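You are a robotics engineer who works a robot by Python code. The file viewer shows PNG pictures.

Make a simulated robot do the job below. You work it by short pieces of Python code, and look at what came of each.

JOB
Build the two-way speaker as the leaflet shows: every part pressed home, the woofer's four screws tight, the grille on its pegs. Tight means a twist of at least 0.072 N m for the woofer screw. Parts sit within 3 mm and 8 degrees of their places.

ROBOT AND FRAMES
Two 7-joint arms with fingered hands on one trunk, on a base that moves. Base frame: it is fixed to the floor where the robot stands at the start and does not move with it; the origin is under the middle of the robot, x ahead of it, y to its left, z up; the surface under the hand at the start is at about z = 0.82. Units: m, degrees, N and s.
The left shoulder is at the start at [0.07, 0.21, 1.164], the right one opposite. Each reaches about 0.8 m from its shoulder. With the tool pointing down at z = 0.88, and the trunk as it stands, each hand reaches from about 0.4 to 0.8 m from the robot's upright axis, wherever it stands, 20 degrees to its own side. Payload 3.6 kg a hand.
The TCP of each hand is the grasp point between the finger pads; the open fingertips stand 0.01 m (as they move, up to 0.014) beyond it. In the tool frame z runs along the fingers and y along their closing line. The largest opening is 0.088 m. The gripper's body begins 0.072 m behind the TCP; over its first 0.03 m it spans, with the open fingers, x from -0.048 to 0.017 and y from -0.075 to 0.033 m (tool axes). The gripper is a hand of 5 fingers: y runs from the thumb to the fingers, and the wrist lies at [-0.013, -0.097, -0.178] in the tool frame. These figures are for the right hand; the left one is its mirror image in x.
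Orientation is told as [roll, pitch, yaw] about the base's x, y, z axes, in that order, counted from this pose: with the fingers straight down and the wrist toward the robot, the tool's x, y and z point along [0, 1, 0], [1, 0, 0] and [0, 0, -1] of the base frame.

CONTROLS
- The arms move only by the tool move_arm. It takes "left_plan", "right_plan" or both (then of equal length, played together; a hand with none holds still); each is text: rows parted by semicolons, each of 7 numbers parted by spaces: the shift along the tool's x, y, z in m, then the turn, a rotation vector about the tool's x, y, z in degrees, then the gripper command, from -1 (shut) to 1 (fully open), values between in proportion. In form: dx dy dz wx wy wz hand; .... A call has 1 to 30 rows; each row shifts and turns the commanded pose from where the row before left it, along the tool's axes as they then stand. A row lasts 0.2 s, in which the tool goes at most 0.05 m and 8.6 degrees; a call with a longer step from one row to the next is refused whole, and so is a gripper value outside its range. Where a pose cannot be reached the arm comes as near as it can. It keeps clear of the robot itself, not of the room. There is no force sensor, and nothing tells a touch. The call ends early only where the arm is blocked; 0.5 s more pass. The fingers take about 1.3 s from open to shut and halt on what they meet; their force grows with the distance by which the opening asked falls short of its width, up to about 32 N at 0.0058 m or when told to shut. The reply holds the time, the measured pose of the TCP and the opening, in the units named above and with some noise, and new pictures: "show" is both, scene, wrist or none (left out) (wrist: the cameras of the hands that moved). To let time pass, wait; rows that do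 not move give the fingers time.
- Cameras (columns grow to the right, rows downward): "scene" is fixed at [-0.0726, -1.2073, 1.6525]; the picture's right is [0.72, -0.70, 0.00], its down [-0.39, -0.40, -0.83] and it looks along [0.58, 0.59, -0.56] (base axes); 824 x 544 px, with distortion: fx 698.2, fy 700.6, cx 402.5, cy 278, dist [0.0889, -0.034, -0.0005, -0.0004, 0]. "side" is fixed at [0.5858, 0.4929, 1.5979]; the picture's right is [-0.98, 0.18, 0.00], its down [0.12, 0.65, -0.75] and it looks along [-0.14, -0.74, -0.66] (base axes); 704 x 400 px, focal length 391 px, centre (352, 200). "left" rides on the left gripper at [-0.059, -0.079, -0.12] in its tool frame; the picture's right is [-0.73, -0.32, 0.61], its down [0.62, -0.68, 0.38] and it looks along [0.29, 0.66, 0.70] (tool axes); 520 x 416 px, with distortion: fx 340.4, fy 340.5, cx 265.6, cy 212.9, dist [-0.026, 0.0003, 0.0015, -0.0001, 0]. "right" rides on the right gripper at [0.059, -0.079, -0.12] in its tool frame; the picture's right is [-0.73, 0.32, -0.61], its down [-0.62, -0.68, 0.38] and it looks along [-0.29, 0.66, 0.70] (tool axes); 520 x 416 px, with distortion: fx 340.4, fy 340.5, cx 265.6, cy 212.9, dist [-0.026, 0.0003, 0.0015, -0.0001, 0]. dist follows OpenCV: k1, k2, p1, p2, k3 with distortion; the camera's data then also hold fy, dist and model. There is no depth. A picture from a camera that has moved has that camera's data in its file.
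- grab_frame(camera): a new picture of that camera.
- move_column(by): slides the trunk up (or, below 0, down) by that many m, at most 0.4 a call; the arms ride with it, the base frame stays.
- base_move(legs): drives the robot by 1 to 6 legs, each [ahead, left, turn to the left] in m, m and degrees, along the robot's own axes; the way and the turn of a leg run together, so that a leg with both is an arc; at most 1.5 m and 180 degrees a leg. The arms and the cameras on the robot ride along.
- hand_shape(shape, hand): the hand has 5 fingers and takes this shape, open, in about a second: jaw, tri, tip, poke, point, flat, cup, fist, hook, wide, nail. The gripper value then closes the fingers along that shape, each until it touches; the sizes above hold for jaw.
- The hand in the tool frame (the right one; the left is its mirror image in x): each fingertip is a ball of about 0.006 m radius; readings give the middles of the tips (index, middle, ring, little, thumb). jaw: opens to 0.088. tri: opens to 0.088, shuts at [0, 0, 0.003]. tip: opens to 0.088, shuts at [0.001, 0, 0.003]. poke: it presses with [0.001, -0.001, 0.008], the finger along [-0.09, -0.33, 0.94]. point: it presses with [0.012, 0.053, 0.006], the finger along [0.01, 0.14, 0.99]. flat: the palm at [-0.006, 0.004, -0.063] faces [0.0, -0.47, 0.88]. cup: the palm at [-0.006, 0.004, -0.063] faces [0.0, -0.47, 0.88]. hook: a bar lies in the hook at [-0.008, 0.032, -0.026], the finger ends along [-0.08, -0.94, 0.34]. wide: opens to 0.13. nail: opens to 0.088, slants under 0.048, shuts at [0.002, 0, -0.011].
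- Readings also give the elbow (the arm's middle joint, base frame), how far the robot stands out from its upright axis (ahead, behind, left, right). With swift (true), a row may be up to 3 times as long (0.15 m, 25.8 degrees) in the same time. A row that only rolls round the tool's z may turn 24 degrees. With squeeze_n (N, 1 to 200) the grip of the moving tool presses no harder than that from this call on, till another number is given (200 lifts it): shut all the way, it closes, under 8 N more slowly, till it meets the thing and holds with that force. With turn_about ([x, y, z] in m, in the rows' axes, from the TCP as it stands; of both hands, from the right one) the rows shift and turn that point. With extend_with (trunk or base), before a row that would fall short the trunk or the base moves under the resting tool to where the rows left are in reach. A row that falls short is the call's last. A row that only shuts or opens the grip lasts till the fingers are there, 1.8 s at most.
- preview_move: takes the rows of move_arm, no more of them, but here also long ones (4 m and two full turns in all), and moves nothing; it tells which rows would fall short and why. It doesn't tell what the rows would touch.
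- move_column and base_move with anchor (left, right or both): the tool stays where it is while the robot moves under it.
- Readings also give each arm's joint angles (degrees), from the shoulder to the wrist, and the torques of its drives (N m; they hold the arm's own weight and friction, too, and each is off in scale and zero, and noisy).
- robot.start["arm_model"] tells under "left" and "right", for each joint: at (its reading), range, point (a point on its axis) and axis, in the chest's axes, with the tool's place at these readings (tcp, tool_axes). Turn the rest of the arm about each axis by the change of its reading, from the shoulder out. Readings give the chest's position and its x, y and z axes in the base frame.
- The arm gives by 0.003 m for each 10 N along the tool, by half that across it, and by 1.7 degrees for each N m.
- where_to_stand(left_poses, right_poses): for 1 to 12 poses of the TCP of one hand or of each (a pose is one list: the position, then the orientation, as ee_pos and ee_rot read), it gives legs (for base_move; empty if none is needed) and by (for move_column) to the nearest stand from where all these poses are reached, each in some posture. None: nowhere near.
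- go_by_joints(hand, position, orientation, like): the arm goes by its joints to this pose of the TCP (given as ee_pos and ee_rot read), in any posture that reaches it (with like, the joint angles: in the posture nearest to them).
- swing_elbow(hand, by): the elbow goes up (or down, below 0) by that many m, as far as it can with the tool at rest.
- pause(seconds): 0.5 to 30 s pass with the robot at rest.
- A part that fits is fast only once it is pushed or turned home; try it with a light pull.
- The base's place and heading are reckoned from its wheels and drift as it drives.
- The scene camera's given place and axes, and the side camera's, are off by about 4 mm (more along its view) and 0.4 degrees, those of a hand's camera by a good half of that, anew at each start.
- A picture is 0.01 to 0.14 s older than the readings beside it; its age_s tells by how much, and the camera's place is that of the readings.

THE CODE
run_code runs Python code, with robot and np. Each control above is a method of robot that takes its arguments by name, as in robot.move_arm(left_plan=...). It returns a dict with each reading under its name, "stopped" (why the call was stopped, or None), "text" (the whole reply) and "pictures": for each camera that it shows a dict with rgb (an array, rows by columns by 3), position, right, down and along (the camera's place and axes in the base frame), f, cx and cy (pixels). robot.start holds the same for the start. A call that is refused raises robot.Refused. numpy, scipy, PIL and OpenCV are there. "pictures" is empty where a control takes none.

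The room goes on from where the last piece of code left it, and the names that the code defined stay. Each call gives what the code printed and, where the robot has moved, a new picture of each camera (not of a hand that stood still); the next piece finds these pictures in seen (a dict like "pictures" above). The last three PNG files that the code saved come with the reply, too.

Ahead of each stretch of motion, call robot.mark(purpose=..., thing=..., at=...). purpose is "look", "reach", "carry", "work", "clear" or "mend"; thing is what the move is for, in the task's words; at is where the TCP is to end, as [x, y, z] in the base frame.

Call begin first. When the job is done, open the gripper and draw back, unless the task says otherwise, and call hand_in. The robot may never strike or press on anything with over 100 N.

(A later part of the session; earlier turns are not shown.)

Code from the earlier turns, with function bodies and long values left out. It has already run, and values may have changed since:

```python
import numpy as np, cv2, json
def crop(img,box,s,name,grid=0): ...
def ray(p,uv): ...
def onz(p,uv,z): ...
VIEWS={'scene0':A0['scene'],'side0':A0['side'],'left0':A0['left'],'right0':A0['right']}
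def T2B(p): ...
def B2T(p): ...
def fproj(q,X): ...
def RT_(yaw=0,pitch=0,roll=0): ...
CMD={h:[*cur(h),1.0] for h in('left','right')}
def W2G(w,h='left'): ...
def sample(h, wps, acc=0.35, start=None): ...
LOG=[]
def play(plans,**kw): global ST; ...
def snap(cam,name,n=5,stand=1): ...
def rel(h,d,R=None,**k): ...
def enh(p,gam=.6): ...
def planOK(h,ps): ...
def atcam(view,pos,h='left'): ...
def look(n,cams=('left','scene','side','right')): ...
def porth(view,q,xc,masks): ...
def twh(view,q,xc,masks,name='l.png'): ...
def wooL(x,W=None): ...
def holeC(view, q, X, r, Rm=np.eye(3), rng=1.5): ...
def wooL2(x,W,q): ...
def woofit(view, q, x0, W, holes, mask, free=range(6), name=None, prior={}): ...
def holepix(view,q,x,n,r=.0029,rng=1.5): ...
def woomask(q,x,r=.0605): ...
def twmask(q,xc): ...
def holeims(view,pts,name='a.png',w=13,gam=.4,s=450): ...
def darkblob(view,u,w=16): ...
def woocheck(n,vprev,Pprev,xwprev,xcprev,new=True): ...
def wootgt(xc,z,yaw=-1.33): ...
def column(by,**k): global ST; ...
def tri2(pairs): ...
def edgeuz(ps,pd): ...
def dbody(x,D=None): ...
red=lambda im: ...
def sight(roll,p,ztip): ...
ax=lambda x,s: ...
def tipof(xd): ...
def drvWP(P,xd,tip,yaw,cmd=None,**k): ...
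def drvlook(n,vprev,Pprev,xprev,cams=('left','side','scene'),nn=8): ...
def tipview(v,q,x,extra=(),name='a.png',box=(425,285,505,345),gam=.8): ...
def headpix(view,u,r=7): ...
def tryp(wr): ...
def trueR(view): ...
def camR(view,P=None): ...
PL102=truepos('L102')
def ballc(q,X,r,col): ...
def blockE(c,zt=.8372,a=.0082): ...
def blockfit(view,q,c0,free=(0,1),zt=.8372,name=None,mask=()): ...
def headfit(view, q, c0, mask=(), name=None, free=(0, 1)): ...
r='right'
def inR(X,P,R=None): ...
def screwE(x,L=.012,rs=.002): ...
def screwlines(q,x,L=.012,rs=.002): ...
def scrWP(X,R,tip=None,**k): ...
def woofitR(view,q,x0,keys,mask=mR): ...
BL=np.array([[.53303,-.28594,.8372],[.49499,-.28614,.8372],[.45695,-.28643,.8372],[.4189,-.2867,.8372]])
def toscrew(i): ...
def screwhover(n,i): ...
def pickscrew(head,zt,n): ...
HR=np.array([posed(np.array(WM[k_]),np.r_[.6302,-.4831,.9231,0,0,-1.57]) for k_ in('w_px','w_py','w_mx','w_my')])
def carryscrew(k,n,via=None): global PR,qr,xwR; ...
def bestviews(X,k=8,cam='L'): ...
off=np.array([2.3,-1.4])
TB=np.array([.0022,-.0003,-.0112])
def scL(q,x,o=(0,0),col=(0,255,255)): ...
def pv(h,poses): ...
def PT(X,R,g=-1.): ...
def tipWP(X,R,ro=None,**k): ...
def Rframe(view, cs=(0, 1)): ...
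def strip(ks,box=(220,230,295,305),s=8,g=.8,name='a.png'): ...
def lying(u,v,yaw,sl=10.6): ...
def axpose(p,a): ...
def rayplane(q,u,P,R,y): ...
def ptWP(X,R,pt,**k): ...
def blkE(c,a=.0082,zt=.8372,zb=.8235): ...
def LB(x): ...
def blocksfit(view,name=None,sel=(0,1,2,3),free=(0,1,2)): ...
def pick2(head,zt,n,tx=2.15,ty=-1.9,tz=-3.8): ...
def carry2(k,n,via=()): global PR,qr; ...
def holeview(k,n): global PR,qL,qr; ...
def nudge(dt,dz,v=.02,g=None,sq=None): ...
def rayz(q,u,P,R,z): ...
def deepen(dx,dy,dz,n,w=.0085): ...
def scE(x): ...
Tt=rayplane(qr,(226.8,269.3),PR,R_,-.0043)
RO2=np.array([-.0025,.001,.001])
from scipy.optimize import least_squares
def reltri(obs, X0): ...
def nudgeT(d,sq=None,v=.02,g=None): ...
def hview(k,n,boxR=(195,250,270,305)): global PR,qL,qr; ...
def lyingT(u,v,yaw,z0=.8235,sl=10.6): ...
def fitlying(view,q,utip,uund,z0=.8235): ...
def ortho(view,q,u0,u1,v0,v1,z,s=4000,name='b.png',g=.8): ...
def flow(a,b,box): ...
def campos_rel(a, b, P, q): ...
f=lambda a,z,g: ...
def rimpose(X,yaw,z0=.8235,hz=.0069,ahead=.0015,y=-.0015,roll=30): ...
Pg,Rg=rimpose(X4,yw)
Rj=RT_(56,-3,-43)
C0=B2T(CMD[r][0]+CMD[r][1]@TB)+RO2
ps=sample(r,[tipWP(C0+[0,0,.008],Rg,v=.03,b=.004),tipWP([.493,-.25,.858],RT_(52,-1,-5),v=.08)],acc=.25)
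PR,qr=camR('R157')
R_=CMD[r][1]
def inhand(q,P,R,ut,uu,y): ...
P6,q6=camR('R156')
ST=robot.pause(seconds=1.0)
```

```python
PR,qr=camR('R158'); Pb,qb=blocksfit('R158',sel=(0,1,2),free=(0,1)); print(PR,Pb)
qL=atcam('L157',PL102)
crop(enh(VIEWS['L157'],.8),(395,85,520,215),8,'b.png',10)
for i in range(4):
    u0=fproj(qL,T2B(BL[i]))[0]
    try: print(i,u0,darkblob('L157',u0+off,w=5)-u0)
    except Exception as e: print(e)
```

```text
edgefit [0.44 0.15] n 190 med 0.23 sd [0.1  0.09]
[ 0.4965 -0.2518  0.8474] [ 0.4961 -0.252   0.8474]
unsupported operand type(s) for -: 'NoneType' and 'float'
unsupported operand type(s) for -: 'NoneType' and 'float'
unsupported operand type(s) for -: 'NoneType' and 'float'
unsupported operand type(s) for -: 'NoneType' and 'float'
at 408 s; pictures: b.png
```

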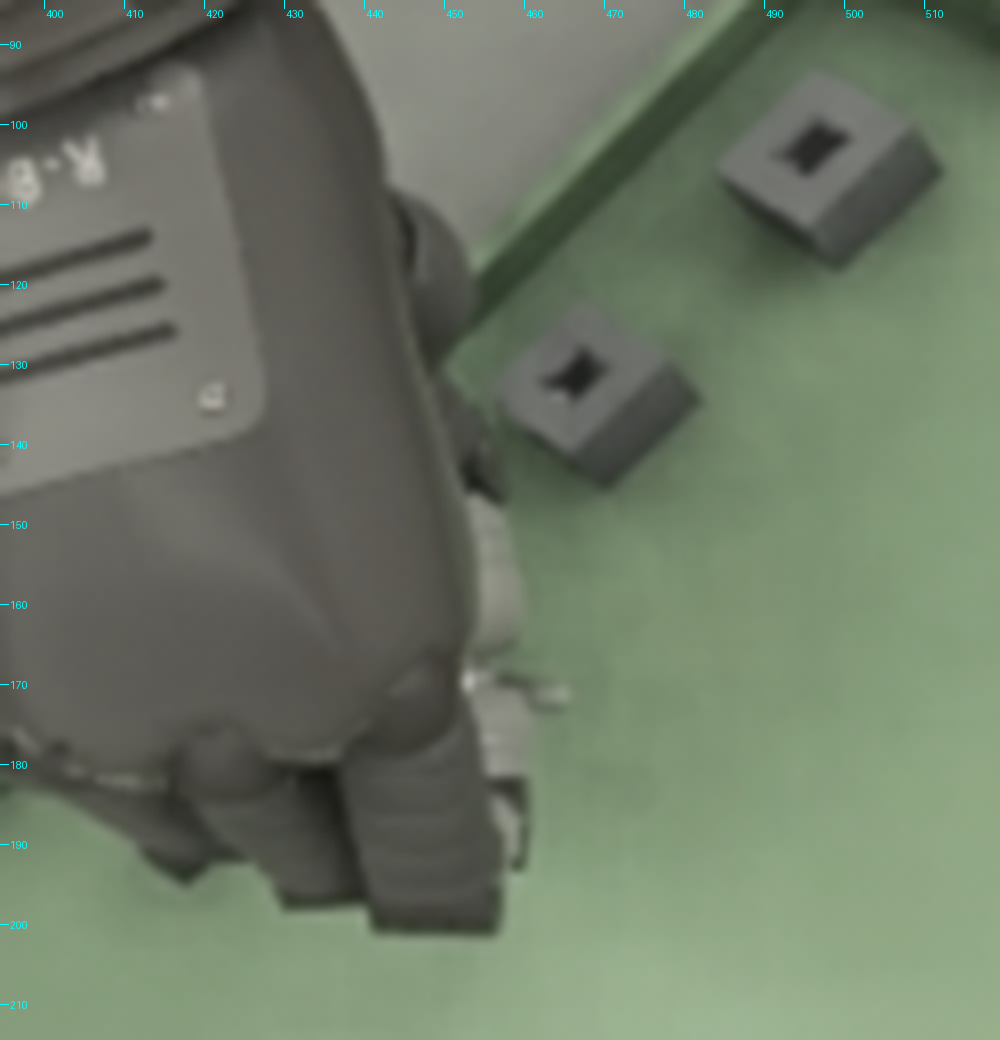

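```python
o2=np.array([466.4,131.3])-fproj(qL,T2B(BL[2]))[0]; o3=np.array([495.9,102.9])-fproj(qL,T2B(BL[3]))[0]; print(o2,o3)
R_=CMD[r][1]
def f(x):
    U=x[:3]/1000; Tp=x[3:]/1000
    W=lambda p:T2B(Pb)+R_@p
    e=[fproj(qb,W(Tp))[0]-(231,272.8),fproj(qb,W(U))[0]-(255.3,276.4),(fproj(qL,W(Tp))[0]+o2-(465,171.4))*1.5,(fproj(qL,W(U))[0]+o2-(455.6,170))*.7,[(np.linalg.norm(U-Tp)-.0118)*1000],[(U[1]+.003)*500]]
    return np.concatenate(e)
s=least_squares(f,[1,-3,-5,8,-3,4]); print(s.x,s.fun.round(2)); U4=s.x[:3]/1000; T4=s.x[3:]/1000
for R in (RT_(56,0,-37),RT_(56,-2,-38),RT_(56,3,-37)): a=B2T(R@(T4-U4)); print(a/np.linalg.norm(a))
```

```text
[ 3.0216 -1.8692] [ 3.3296 -1.7848]
[ 0.7927 -2.4854 -4.5352  7.9153 -2.7052  4.6869] [ 0.11  0.14 -0.02 -0.04  0.3   0.09 -0.29 -0.27 -0.15  0.26]
[-0.0204 -0.009  -0.9998]
[ 0.0136  0.0102 -0.9999]
[-0.0496 -0.0524 -0.9974]
at 408 s; pictures: none, as the robot has not moved
```

```python
Rj=RT_(42,-1,-38); a=B2T(Rj@(T4-U4)); print(a/np.linalg.norm(a))
RO2=np.array([-.0022,.001,.0013])
ps=sample(r,[ptWP([.497,-.30,.89],RT_(49,-1,-17),T4,v=.14,b=.04),ptWP([.528,-.42,.948],RT_(43,-1,-36),T4,v=.16,b=.04),ptWP(HR[2]+[0,0,.017],Rj,T4,v=.14,b=.012),ptWP(HR[2]+[0,0,.005],Rj,T4,v=.04)],acc=.25)
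print(len(ps),[np.round(B2T(p[0]),3).tolist() for p in ps])
if planOK(r,ps):
    robot.mark(purpose='carry',thing='woofer screw',at=list(ps[-1][0]))
    play({r:ps}); off=np.array([2.7,-1.2]); hview(2,159); print(B2T(T2B(PR)+CMD[r][1]@T4)-HR[2])
```

```text
[ 0.0027 -0.0051 -1.    ]
14 [[0.499, -0.256, 0.849], [0.5, -0.265, 0.859], [0.502, -0.282, 0.874], [0.506, -0.302, 0.891], [0.511, -0.326, 0.907], [0.518, -0.353, 0.921], [0.524, -0.38, 0.934], [0.532, -0.407, 0.946], [0.544, -0.432, 0.952], [0.56, -0.453, 0.951], [0.574, -0.471, 0.949], [0.582, -0.482, 0.947], [0.584, -0.483, 0.94], [0.584, -0.483, 0.935]]
TEXT: ["right joints allow a turn about the tool's z of: [20.0, -50.0]"]
right t 411.9 T [ 0.5815 -0.4831  0.937 ] rpy [-37.9  -0.8  42. ] err mm [-2.1  0.3  1.6] deg [-0.1  0.2  0. ] w 0.0021 chest 1.2335 
   q [103.4, 13.7, -135.3, 122.2, 26.0, -74.8, 80.6] 
   tq [11.5, 0.7, 4.41, 0.16, -0.48, -0.29, 0.03] stopped None
L159 tool by cam pose [ 0.5755 -0.1326  1.0961] minus cmd [ 0.6  2.  -1.5] [-0.22 -0.28  0.19]
R159 tool by cam pose [ 0.5813 -0.4826  0.9374] minus cmd [-2.3  0.8  2. ] [-0.2   0.09  0.01]
[ 0.5814 -0.4829  0.9372] (np.int64(267), np.int64(94), np.int64(288), np.int64(111))
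[ 0.     -0.0004  0.0055]
at 412 s; pictures: scene, right, side, a.png, b.png
```

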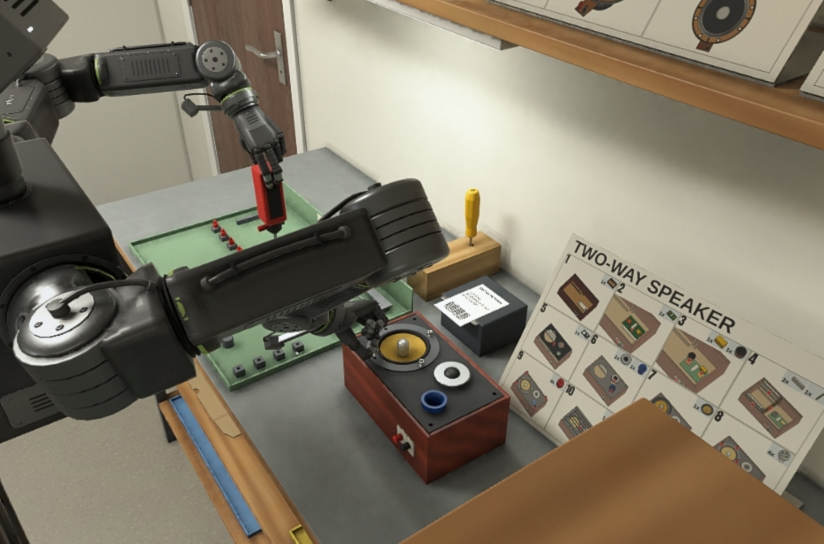

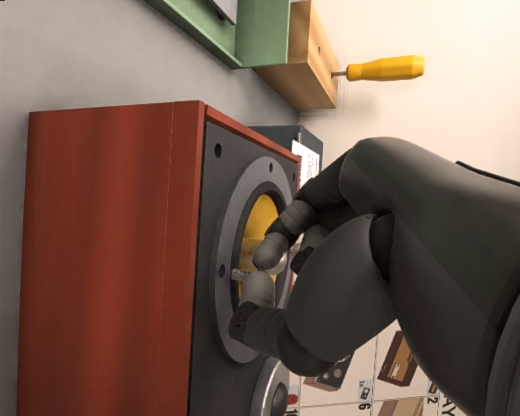

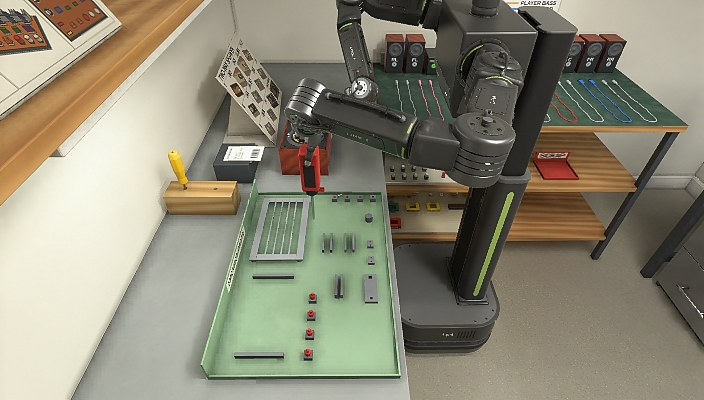

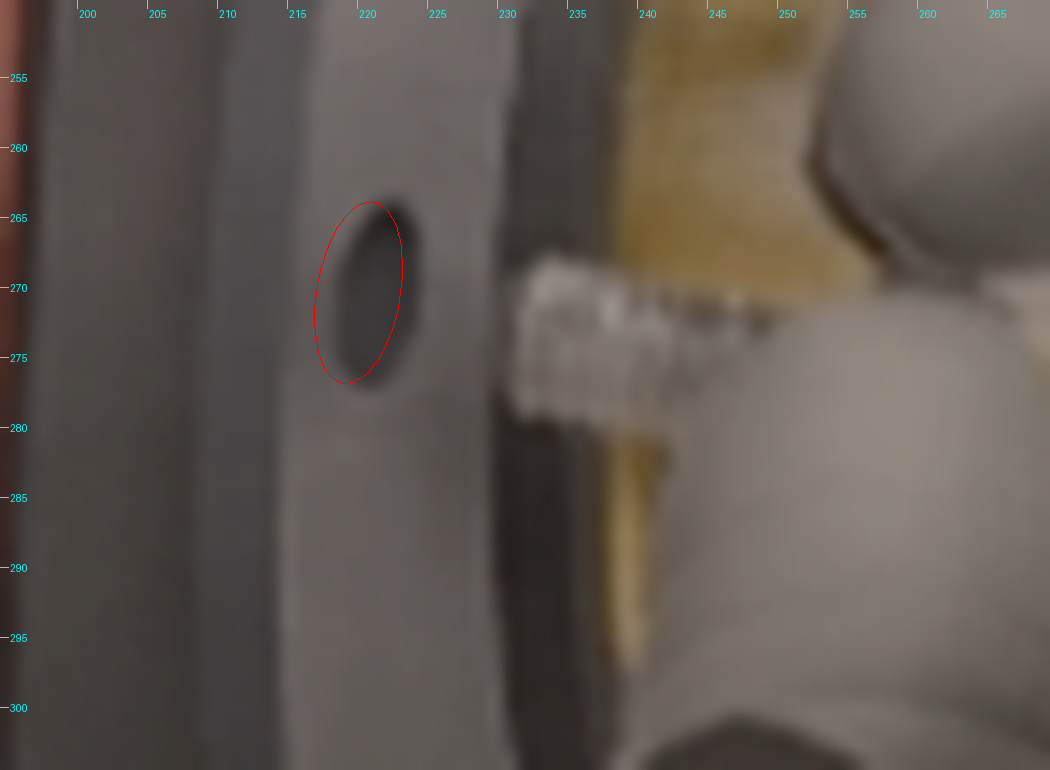

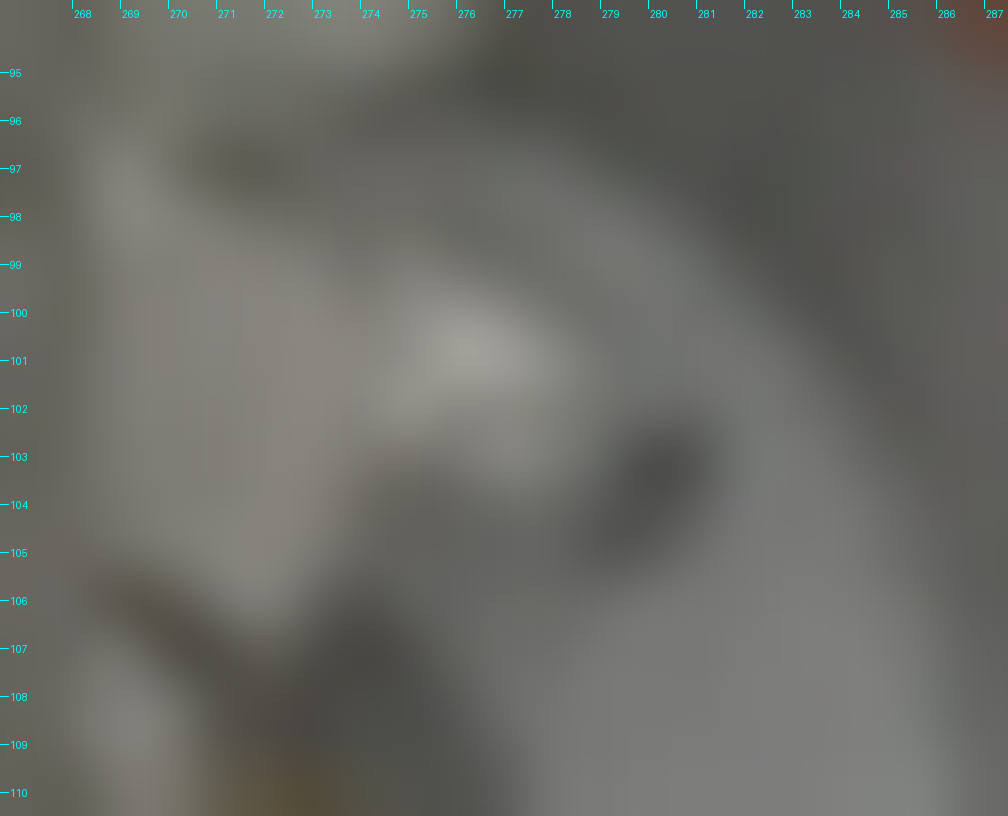

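```python
for tl in[(277.7,102.2),(277.9,102.4),(277.5,102.1)]: print(reltri([(qr,(221.5,270.4),(231.3,273.5)),(qL,(279.9,103.7),tl)],HR[2]))
print(ST['right_fingertips'][0],ST['right_fingertips'][4])
strip(['R158','R159'],box=(222,250,277,295),s=12)
```

```text
(array([ 0.1911, -0.7676,  4.81  ]), array([-0.1264, -0.0772, -0.4512, -0.1611]))
(array([ 0.3576, -0.7977,  4.6958]), array([-0.1881, -0.1149, -0.6709, -0.2394]))
(array([ 0.1605, -0.7708,  4.8524]), array([-0.0729, -0.0445, -0.2604, -0.093 ]))
[0.0028, 0.0054, -0.0094] [0.0017, -0.0109, -0.0124]
at 412 s; pictures: a.png
```

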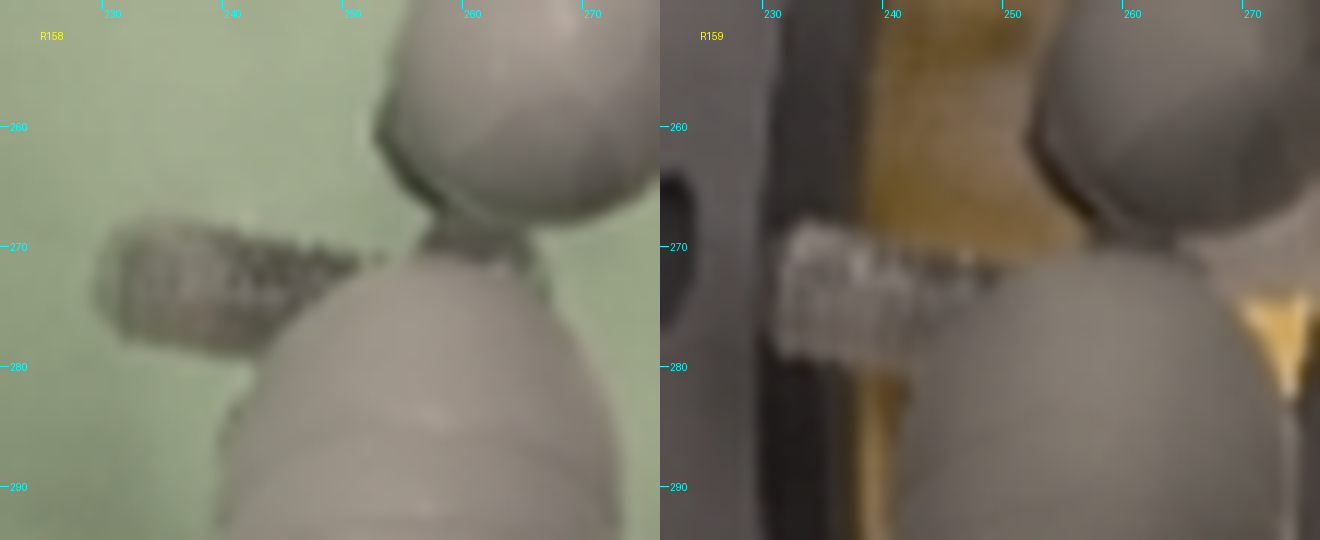

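```python
play({r:sample(r,[rel(r,[-.0001,.0006,-.004],v=.03)])})
hview(2,160)
```

```text
TEXT: ["right joints allow a turn about the tool's z of: [20.0, -50.0]"]
right t 412.7 T [ 0.5807 -0.4831  0.9334] rpy [-37.9  -0.8  42. ] err mm [-2.8 -0.3  2. ] deg [-0.1  0.2  0. ] w 0.0021 chest 1.2335 
   q [102.8, 13.6, -135.4, 121.9, 25.6, -74.9, 80.8] 
   tq [11.47, 0.65, 4.13, 0.09, -0.48, -0.34, 0.05] stopped None
L160 tool by cam pose [ 0.5756 -0.1327  1.0961] minus cmd [ 0.7  1.9 -1.5] [-0.22 -0.27  0.19]
R160 tool by cam pose [ 0.5806 -0.4823  0.9342] minus cmd [-2.9  0.5  2.8] [-0.11  0.01 -0.05]
[ 0.5806 -0.4827  0.9338] (np.int64(267), np.int64(94), np.int64(288), np.int64(111))
at 413 s; pictures: scene, right, side, a.png, b.png
```

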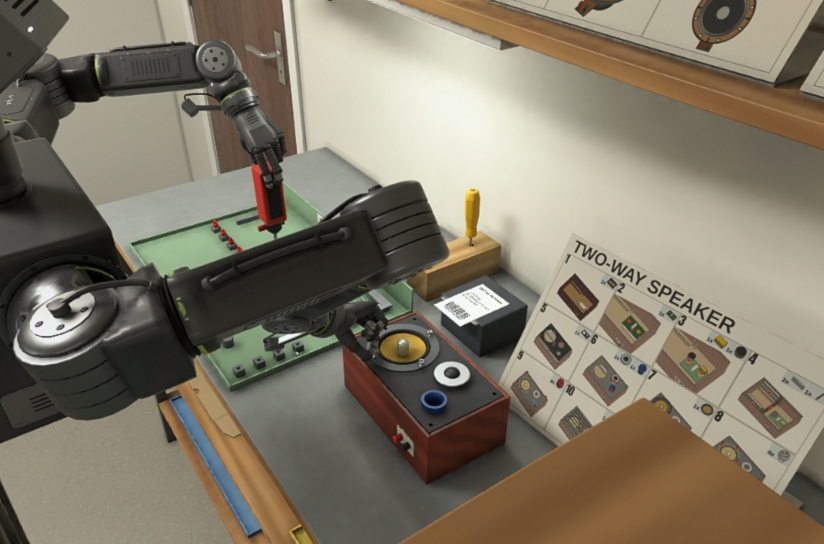

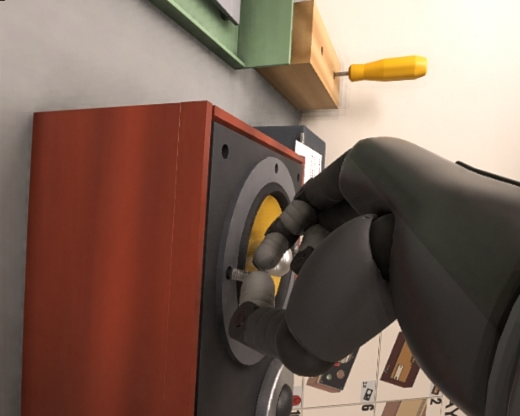

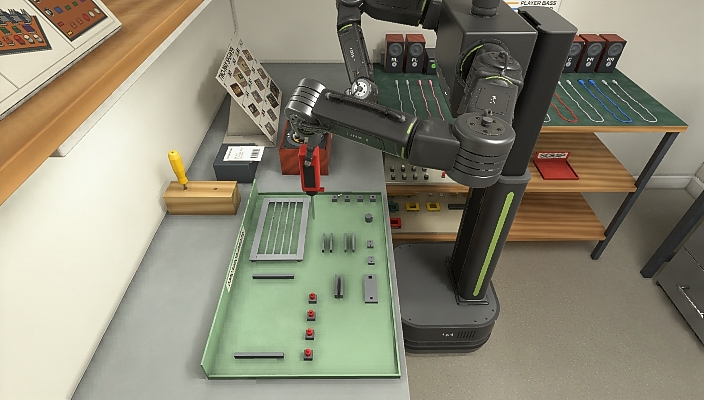

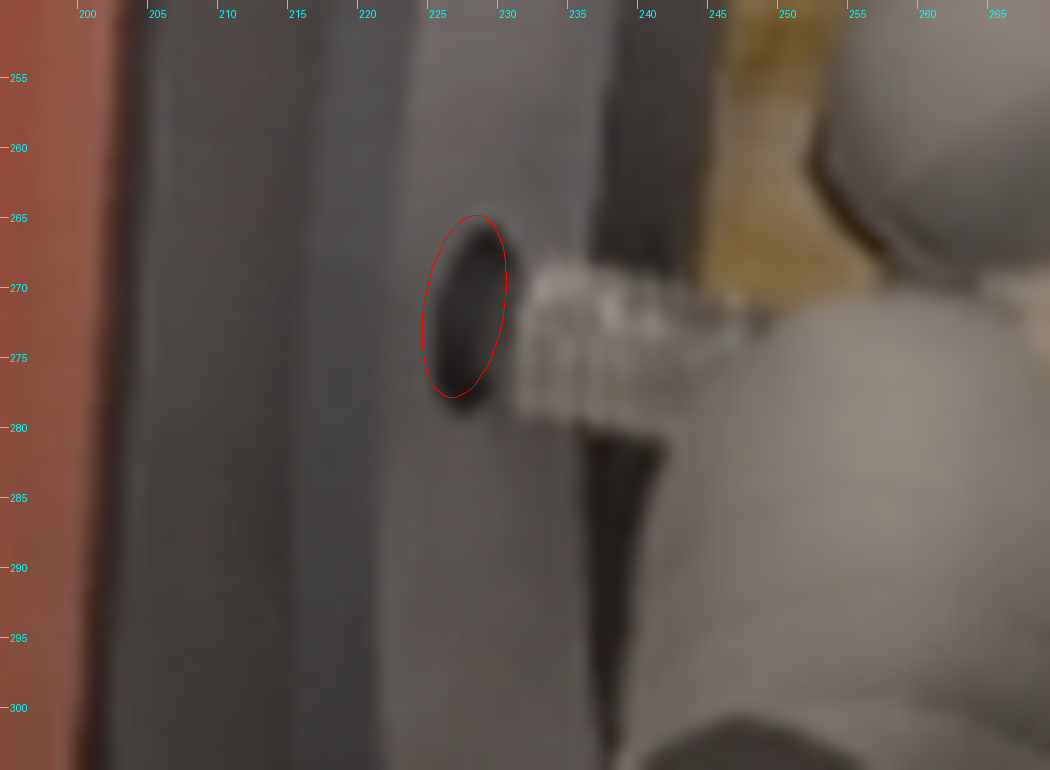

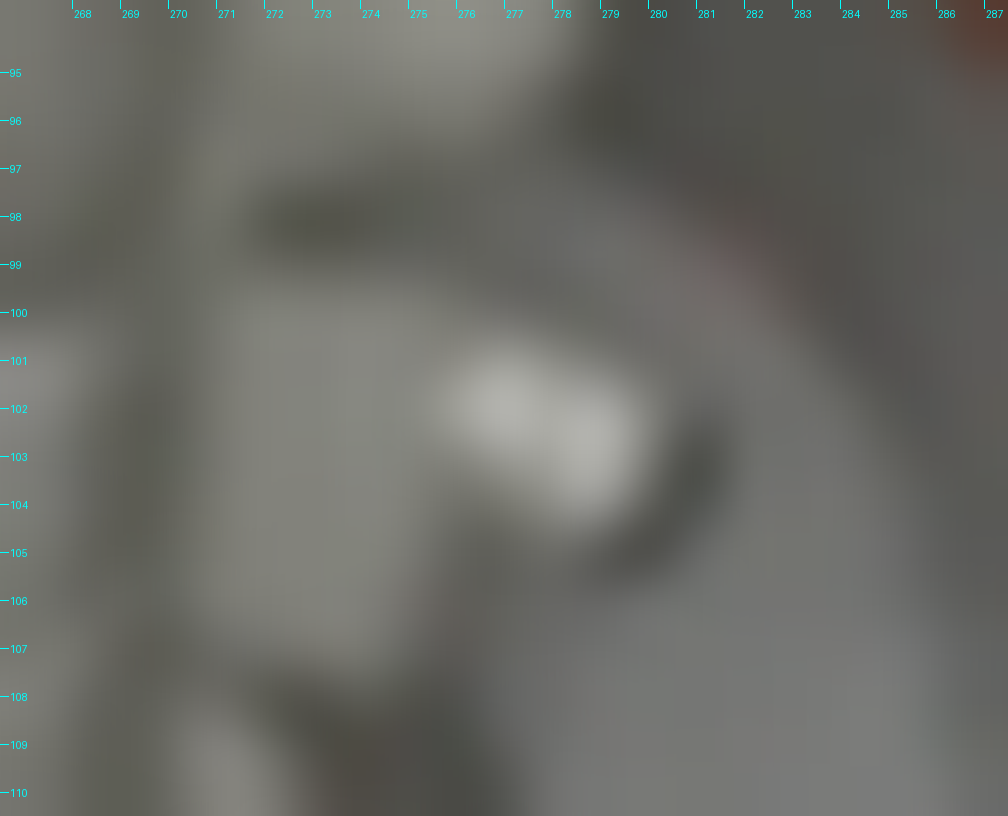

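```python
print(reltri([(qr,(228.3,272),(231.3,273.6)),(qL,(279.9,103.7),(279.2,103.2))],HR[2]))
nudgeT((.2,.5,-4.2))
hview(2,161)
```

```text
(array([ 0.1036, -0.5362,  1.4527]), array([-0.0531, -0.033 , -0.1899, -0.0693]))
TEXT: ["right joints allow a turn about the tool's z of: [20.0, -50.0]"]
right t 413.4 T [ 0.5811 -0.4818  0.9287] rpy [-38.   -0.8  41.9] err mm [-2.5  0.5  1.5] deg [-0.1  0.1 -0.1] w 0.0021 chest 1.2335 
   q [102.0, 13.3, -135.5, 121.2, 25.1, -75.0, 80.9] 
   tq [11.62, -0.27, 4.24, -0.06, -0.45, -0.32, 0.05] stopped None
L161 tool by cam pose [ 0.5756 -0.1326  1.0961] minus cmd [ 0.7  1.9 -1.5] [-0.21 -0.27  0.19]
R161 tool by cam pose [ 0.5814 -0.4806  0.9294] minus cmd [-2.3  1.7  2.2] [-0.24  0.09  0.02]
[ 0.5813 -0.4812  0.929 ] (np.int64(267), np.int64(94), np.int64(288), np.int64(111))
at 413 s; pictures: scene, right, side, a.png, b.png
```

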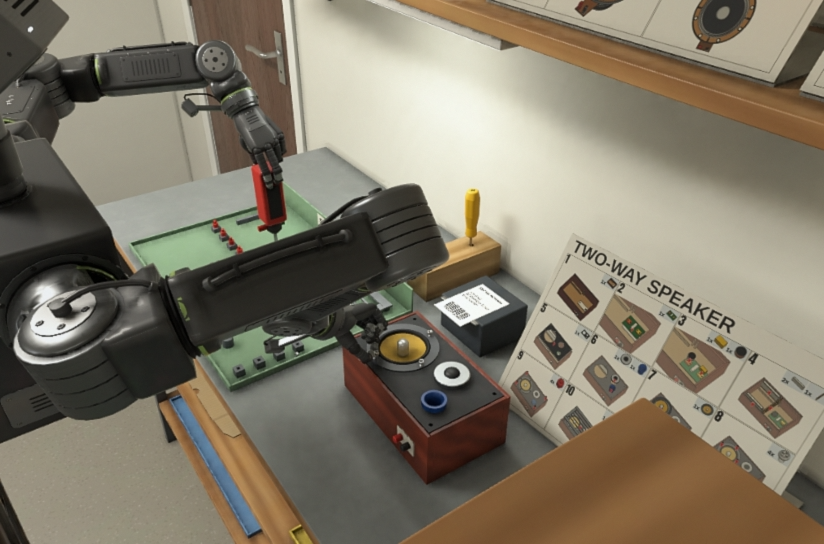

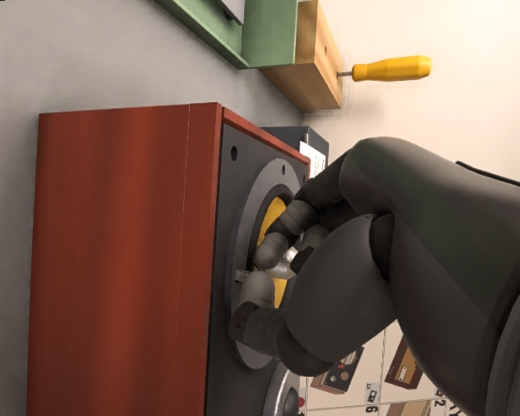

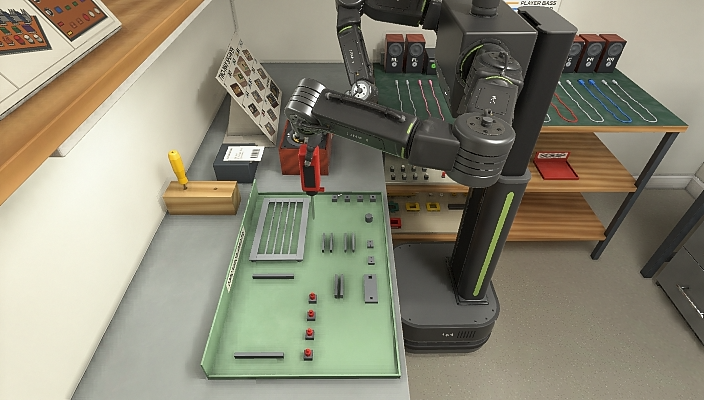

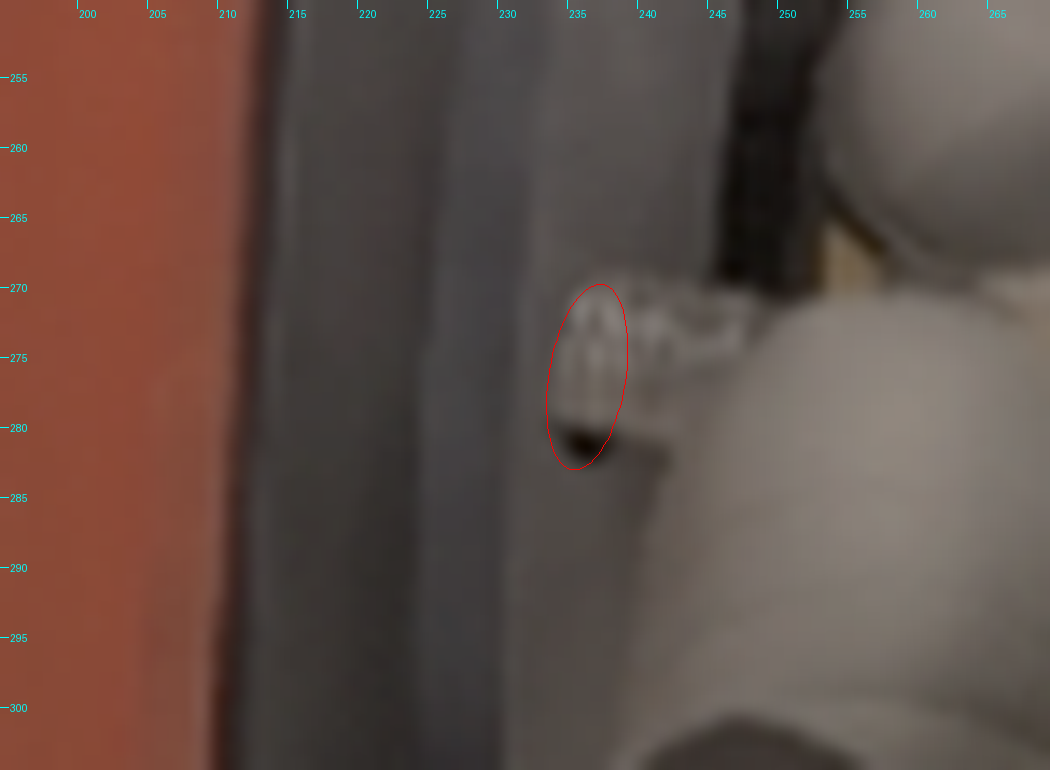

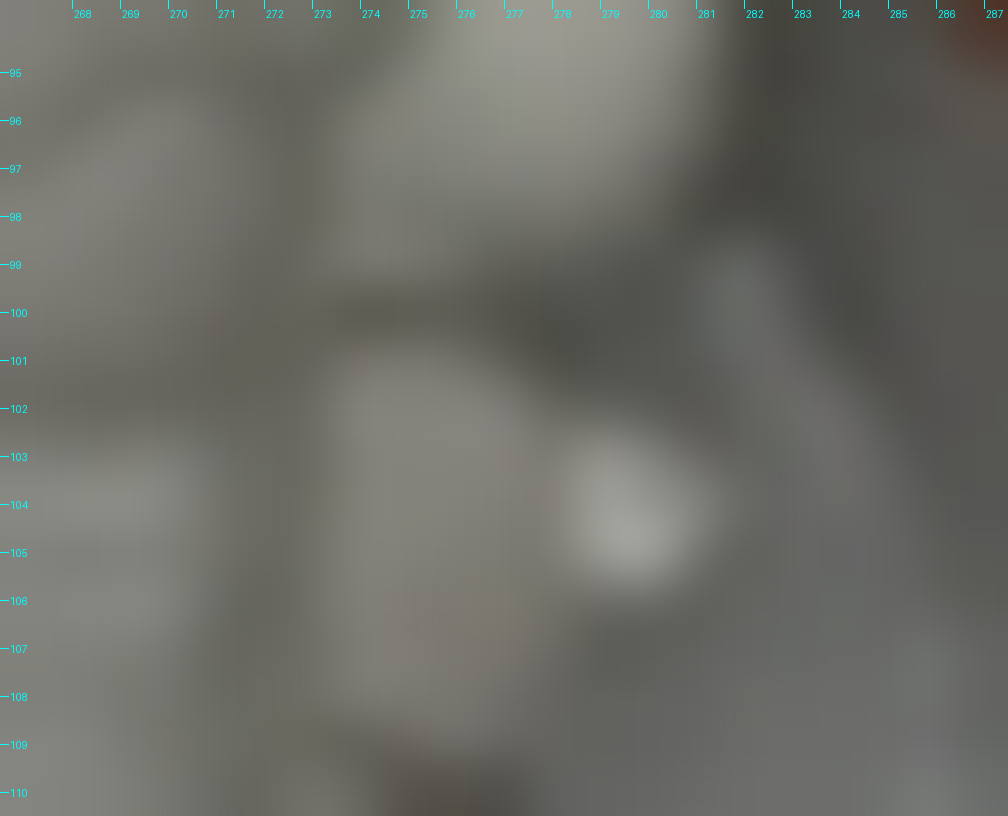

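```python
nudgeT((0,-.4,-2.5),g=W2G(.016,r))
hview(2,162)
```

```text
TEXT: ["right joints allow a turn about the tool's z of: [20.0, -50.0]"]
right t 414.8 T [ 0.5813 -0.4815  0.9257] rpy [-38.1  -0.8  42. ] err mm [-2.4  1.2  1. ] deg [-0.2  0.1  0. ] w 0.0158 chest 1.2335 
   q [101.5, 13.2, -135.7, 121.0, 24.7, -75.1, 81.1] 
   tq [12.13, 0.1, 4.42, 0.19, -0.39, -0.33, 0.04] stopped None
L162 tool by cam pose [ 0.5756 -0.1326  1.0961] minus cmd [ 0.7  2.  -1.5] [-0.21 -0.28  0.19]
R162 tool by cam pose [ 0.5806 -0.4809  0.9263] minus cmd [-3.1  1.8  1.6] [-0.17  0.09 -0.03]
[ 0.5809 -0.4812  0.926 ] (np.int64(267), np.int64(94), np.int64(288), np.int64(111))
at 415 s; pictures: scene, right, side, a.png, b.png
```

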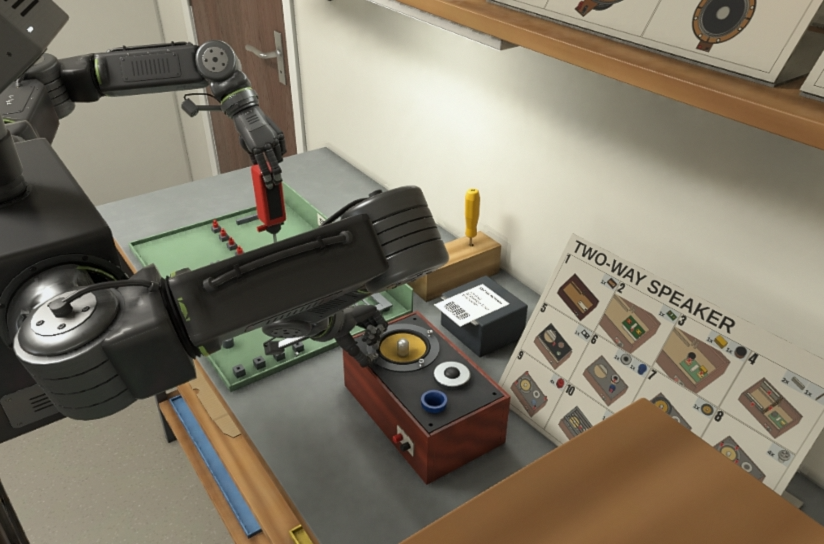

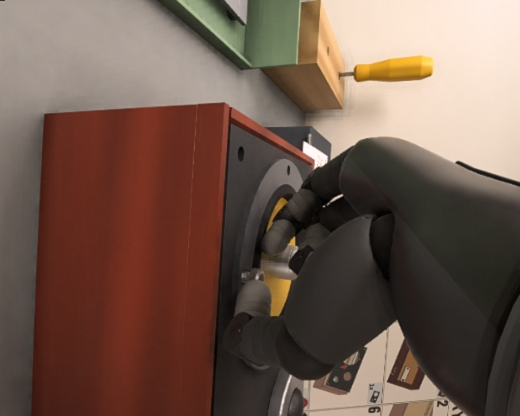

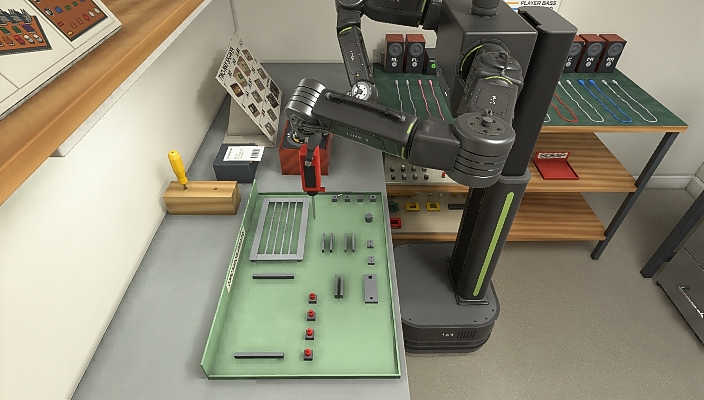

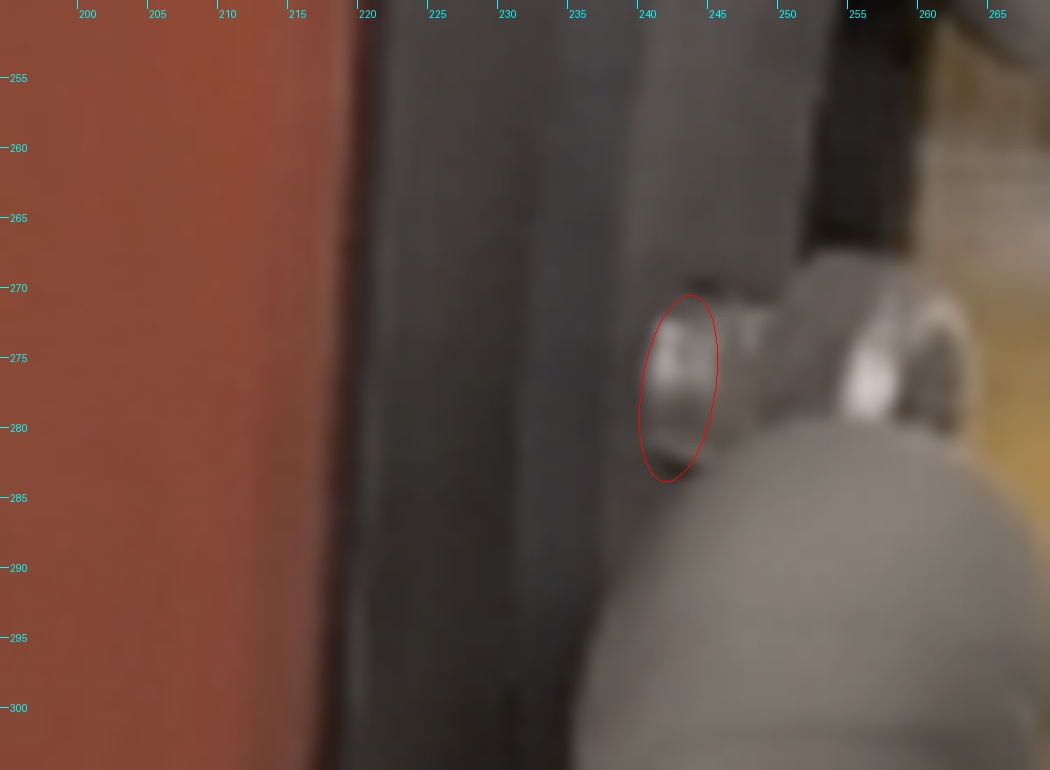

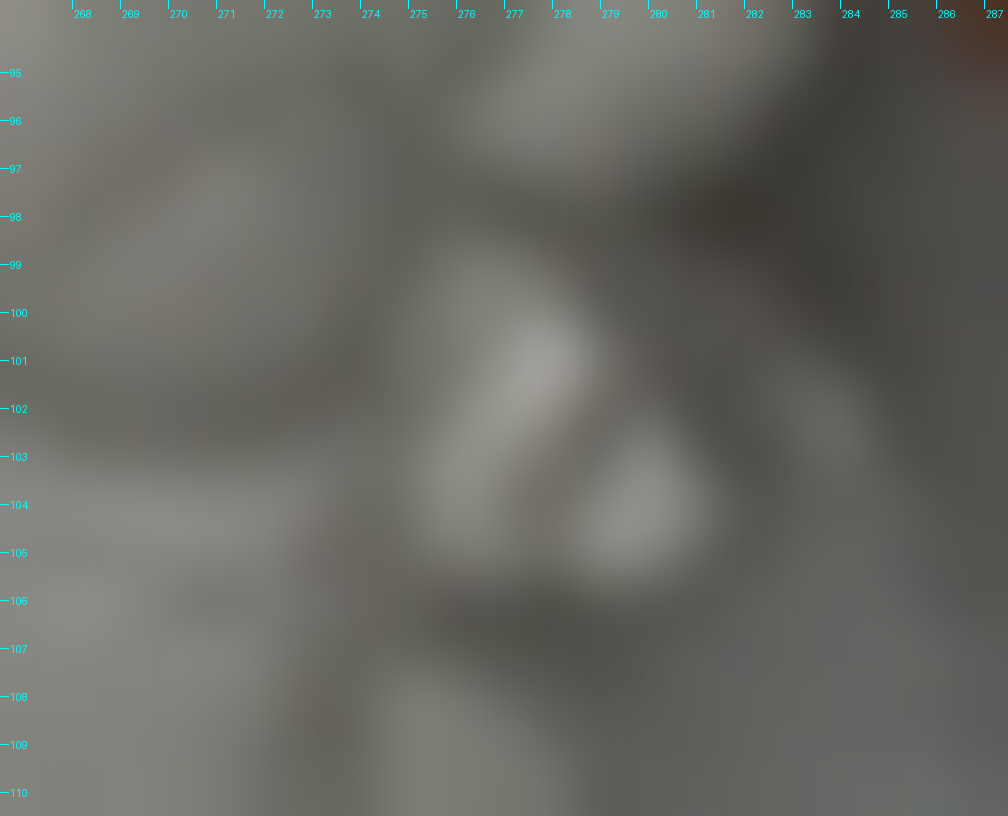

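```python
def rayx(q,u,P,R,x):
    c,v=ray(q,u); v=v[0]; o=R.T@(c-T2B(P)); d=R.T@v; return o+d*(x-o[0])/d[0]
strip(['R155','R134'],box=(205,150,345,390),s=4,g=.6)
P7,q7=blocksfit('R157',sel=(0,1,2),free=(0,1))
crop(enh(VIEWS['R157'],.8),(245,355,315,416),14,'b.png',5)
```

```text
edgefit [0.48 0.07] n 190 med 0.2 sd [0.1  0.09]
at 415 s; pictures: a.png, b.png
```

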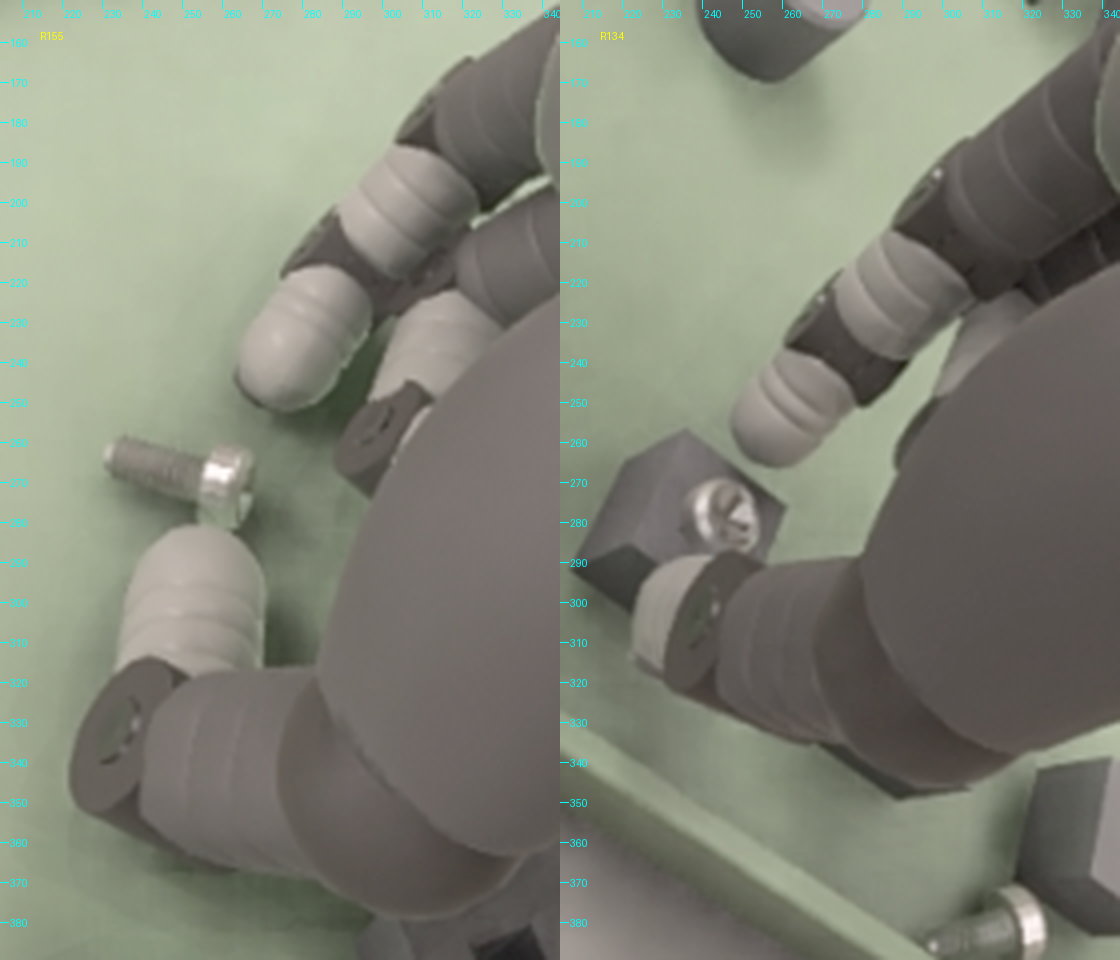

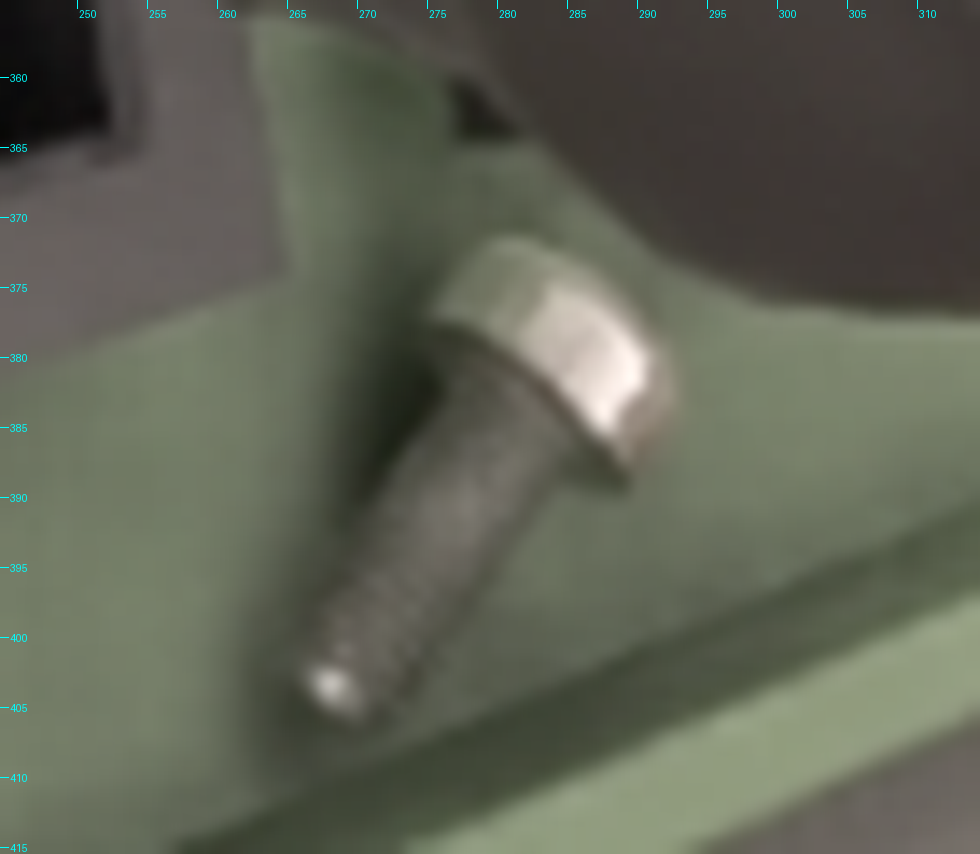

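```python
print(fitlying('R157',q7,(269.3,403.8),(281.7,383.6)))
for u in[(258,414.6),(280,405),(310,392.3)]: print('rim foot',B2T(onz(q7,u,.8235)))
for z in(.8335,.835,.8355):
    print(z,[B2T(onz(q7,u,z))[1].round(4) for u in[(275,414.6),(310,399)]],[B2T(onz(q7,u,z))[1].round(4) for u in[(294,414.6),(310,407.3)]])
for v,pts in(('R155',dict(tb=(253,295),tj=(232,333),ib=(276,239),ij=(282,210),ij2=(311,176))),('R134',dict(tj=(237,305),ib=(259,254),ij=(267,227),ij2=(295,197)))):
    P,q=camR(v); R_=VIEWS[v]['cmd'][1]
    for k,u in pts.items():
        xs={'tb':.002,'ib':.002,'tj':.012,'ij':.010,'ij2':.012}[k]
        print(v,k,(rayx(q,u,P,R_,xs)*1000).round(1),(rayx(q,u,P,R_,xs-.002)*1000).round(1))
    print(VIEWS[v]['tips'][0],VIEWS[v]['tips'][4])
```

```text
(array([ 0.5216, -0.3022,  0.8281]), array([ 0.5133, -0.3091,  0.826 ]), np.float64(130.06886501379728), np.float64(0.010975291891506922))
rim foot [ 0.5076 -0.3122  0.8235]
rim foot [ 0.5224 -0.3121  0.8235]
rim foot [ 0.546  -0.3121  0.8235]
0.8335 [np.float64(-0.3122), np.float64(-0.3121)] [np.float64(-0.3155), np.float64(-0.3156)]
0.835 [np.float64(-0.3117), np.float64(-0.3117)] [np.float64(-0.315), np.float64(-0.3151)]
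0.8355 [np.float64(-0.3116), np.float64(-0.3115)] [np.float64(-0.3148), np.float64(-0.3149)]
R155 tb [  2.  -14.6 -11.6] [  0.  -12.3  -7.7]
R155 tj [ 12.  -39.1 -27.7] [ 10.  -37.3 -23.7]
R155 ib [  2.   15.3 -11.7] [ 0.  18.7 -7.8]
R155 ij [ 10.   21.1 -22.1] [  8.   25.3 -18. ]
R155 ij2 [ 12.   30.5 -39. ] [ 10.   35.2 -35.4]
[0.0016, 0.016, -0.0095] [0.0019, -0.0155, -0.0114]
R134 tj [ 12.  -28.1 -23. ] [ 10.  -25.9 -18.7]
R134 ib [ 2.  10.4 -1.5] [ 0.  13.6  2.8]
R134 ij [ 10.   14.3 -15. ] [  8.   18.2 -10.6]
R134 ij2 [ 12.   21.1 -32.7] [ 10.   25.5 -28.9]
[0.0013, 0.0125, 0.0031] [0.0006, -0.0142, 0.0028]
at 415 s; pictures: none, as the robot has not moved
```

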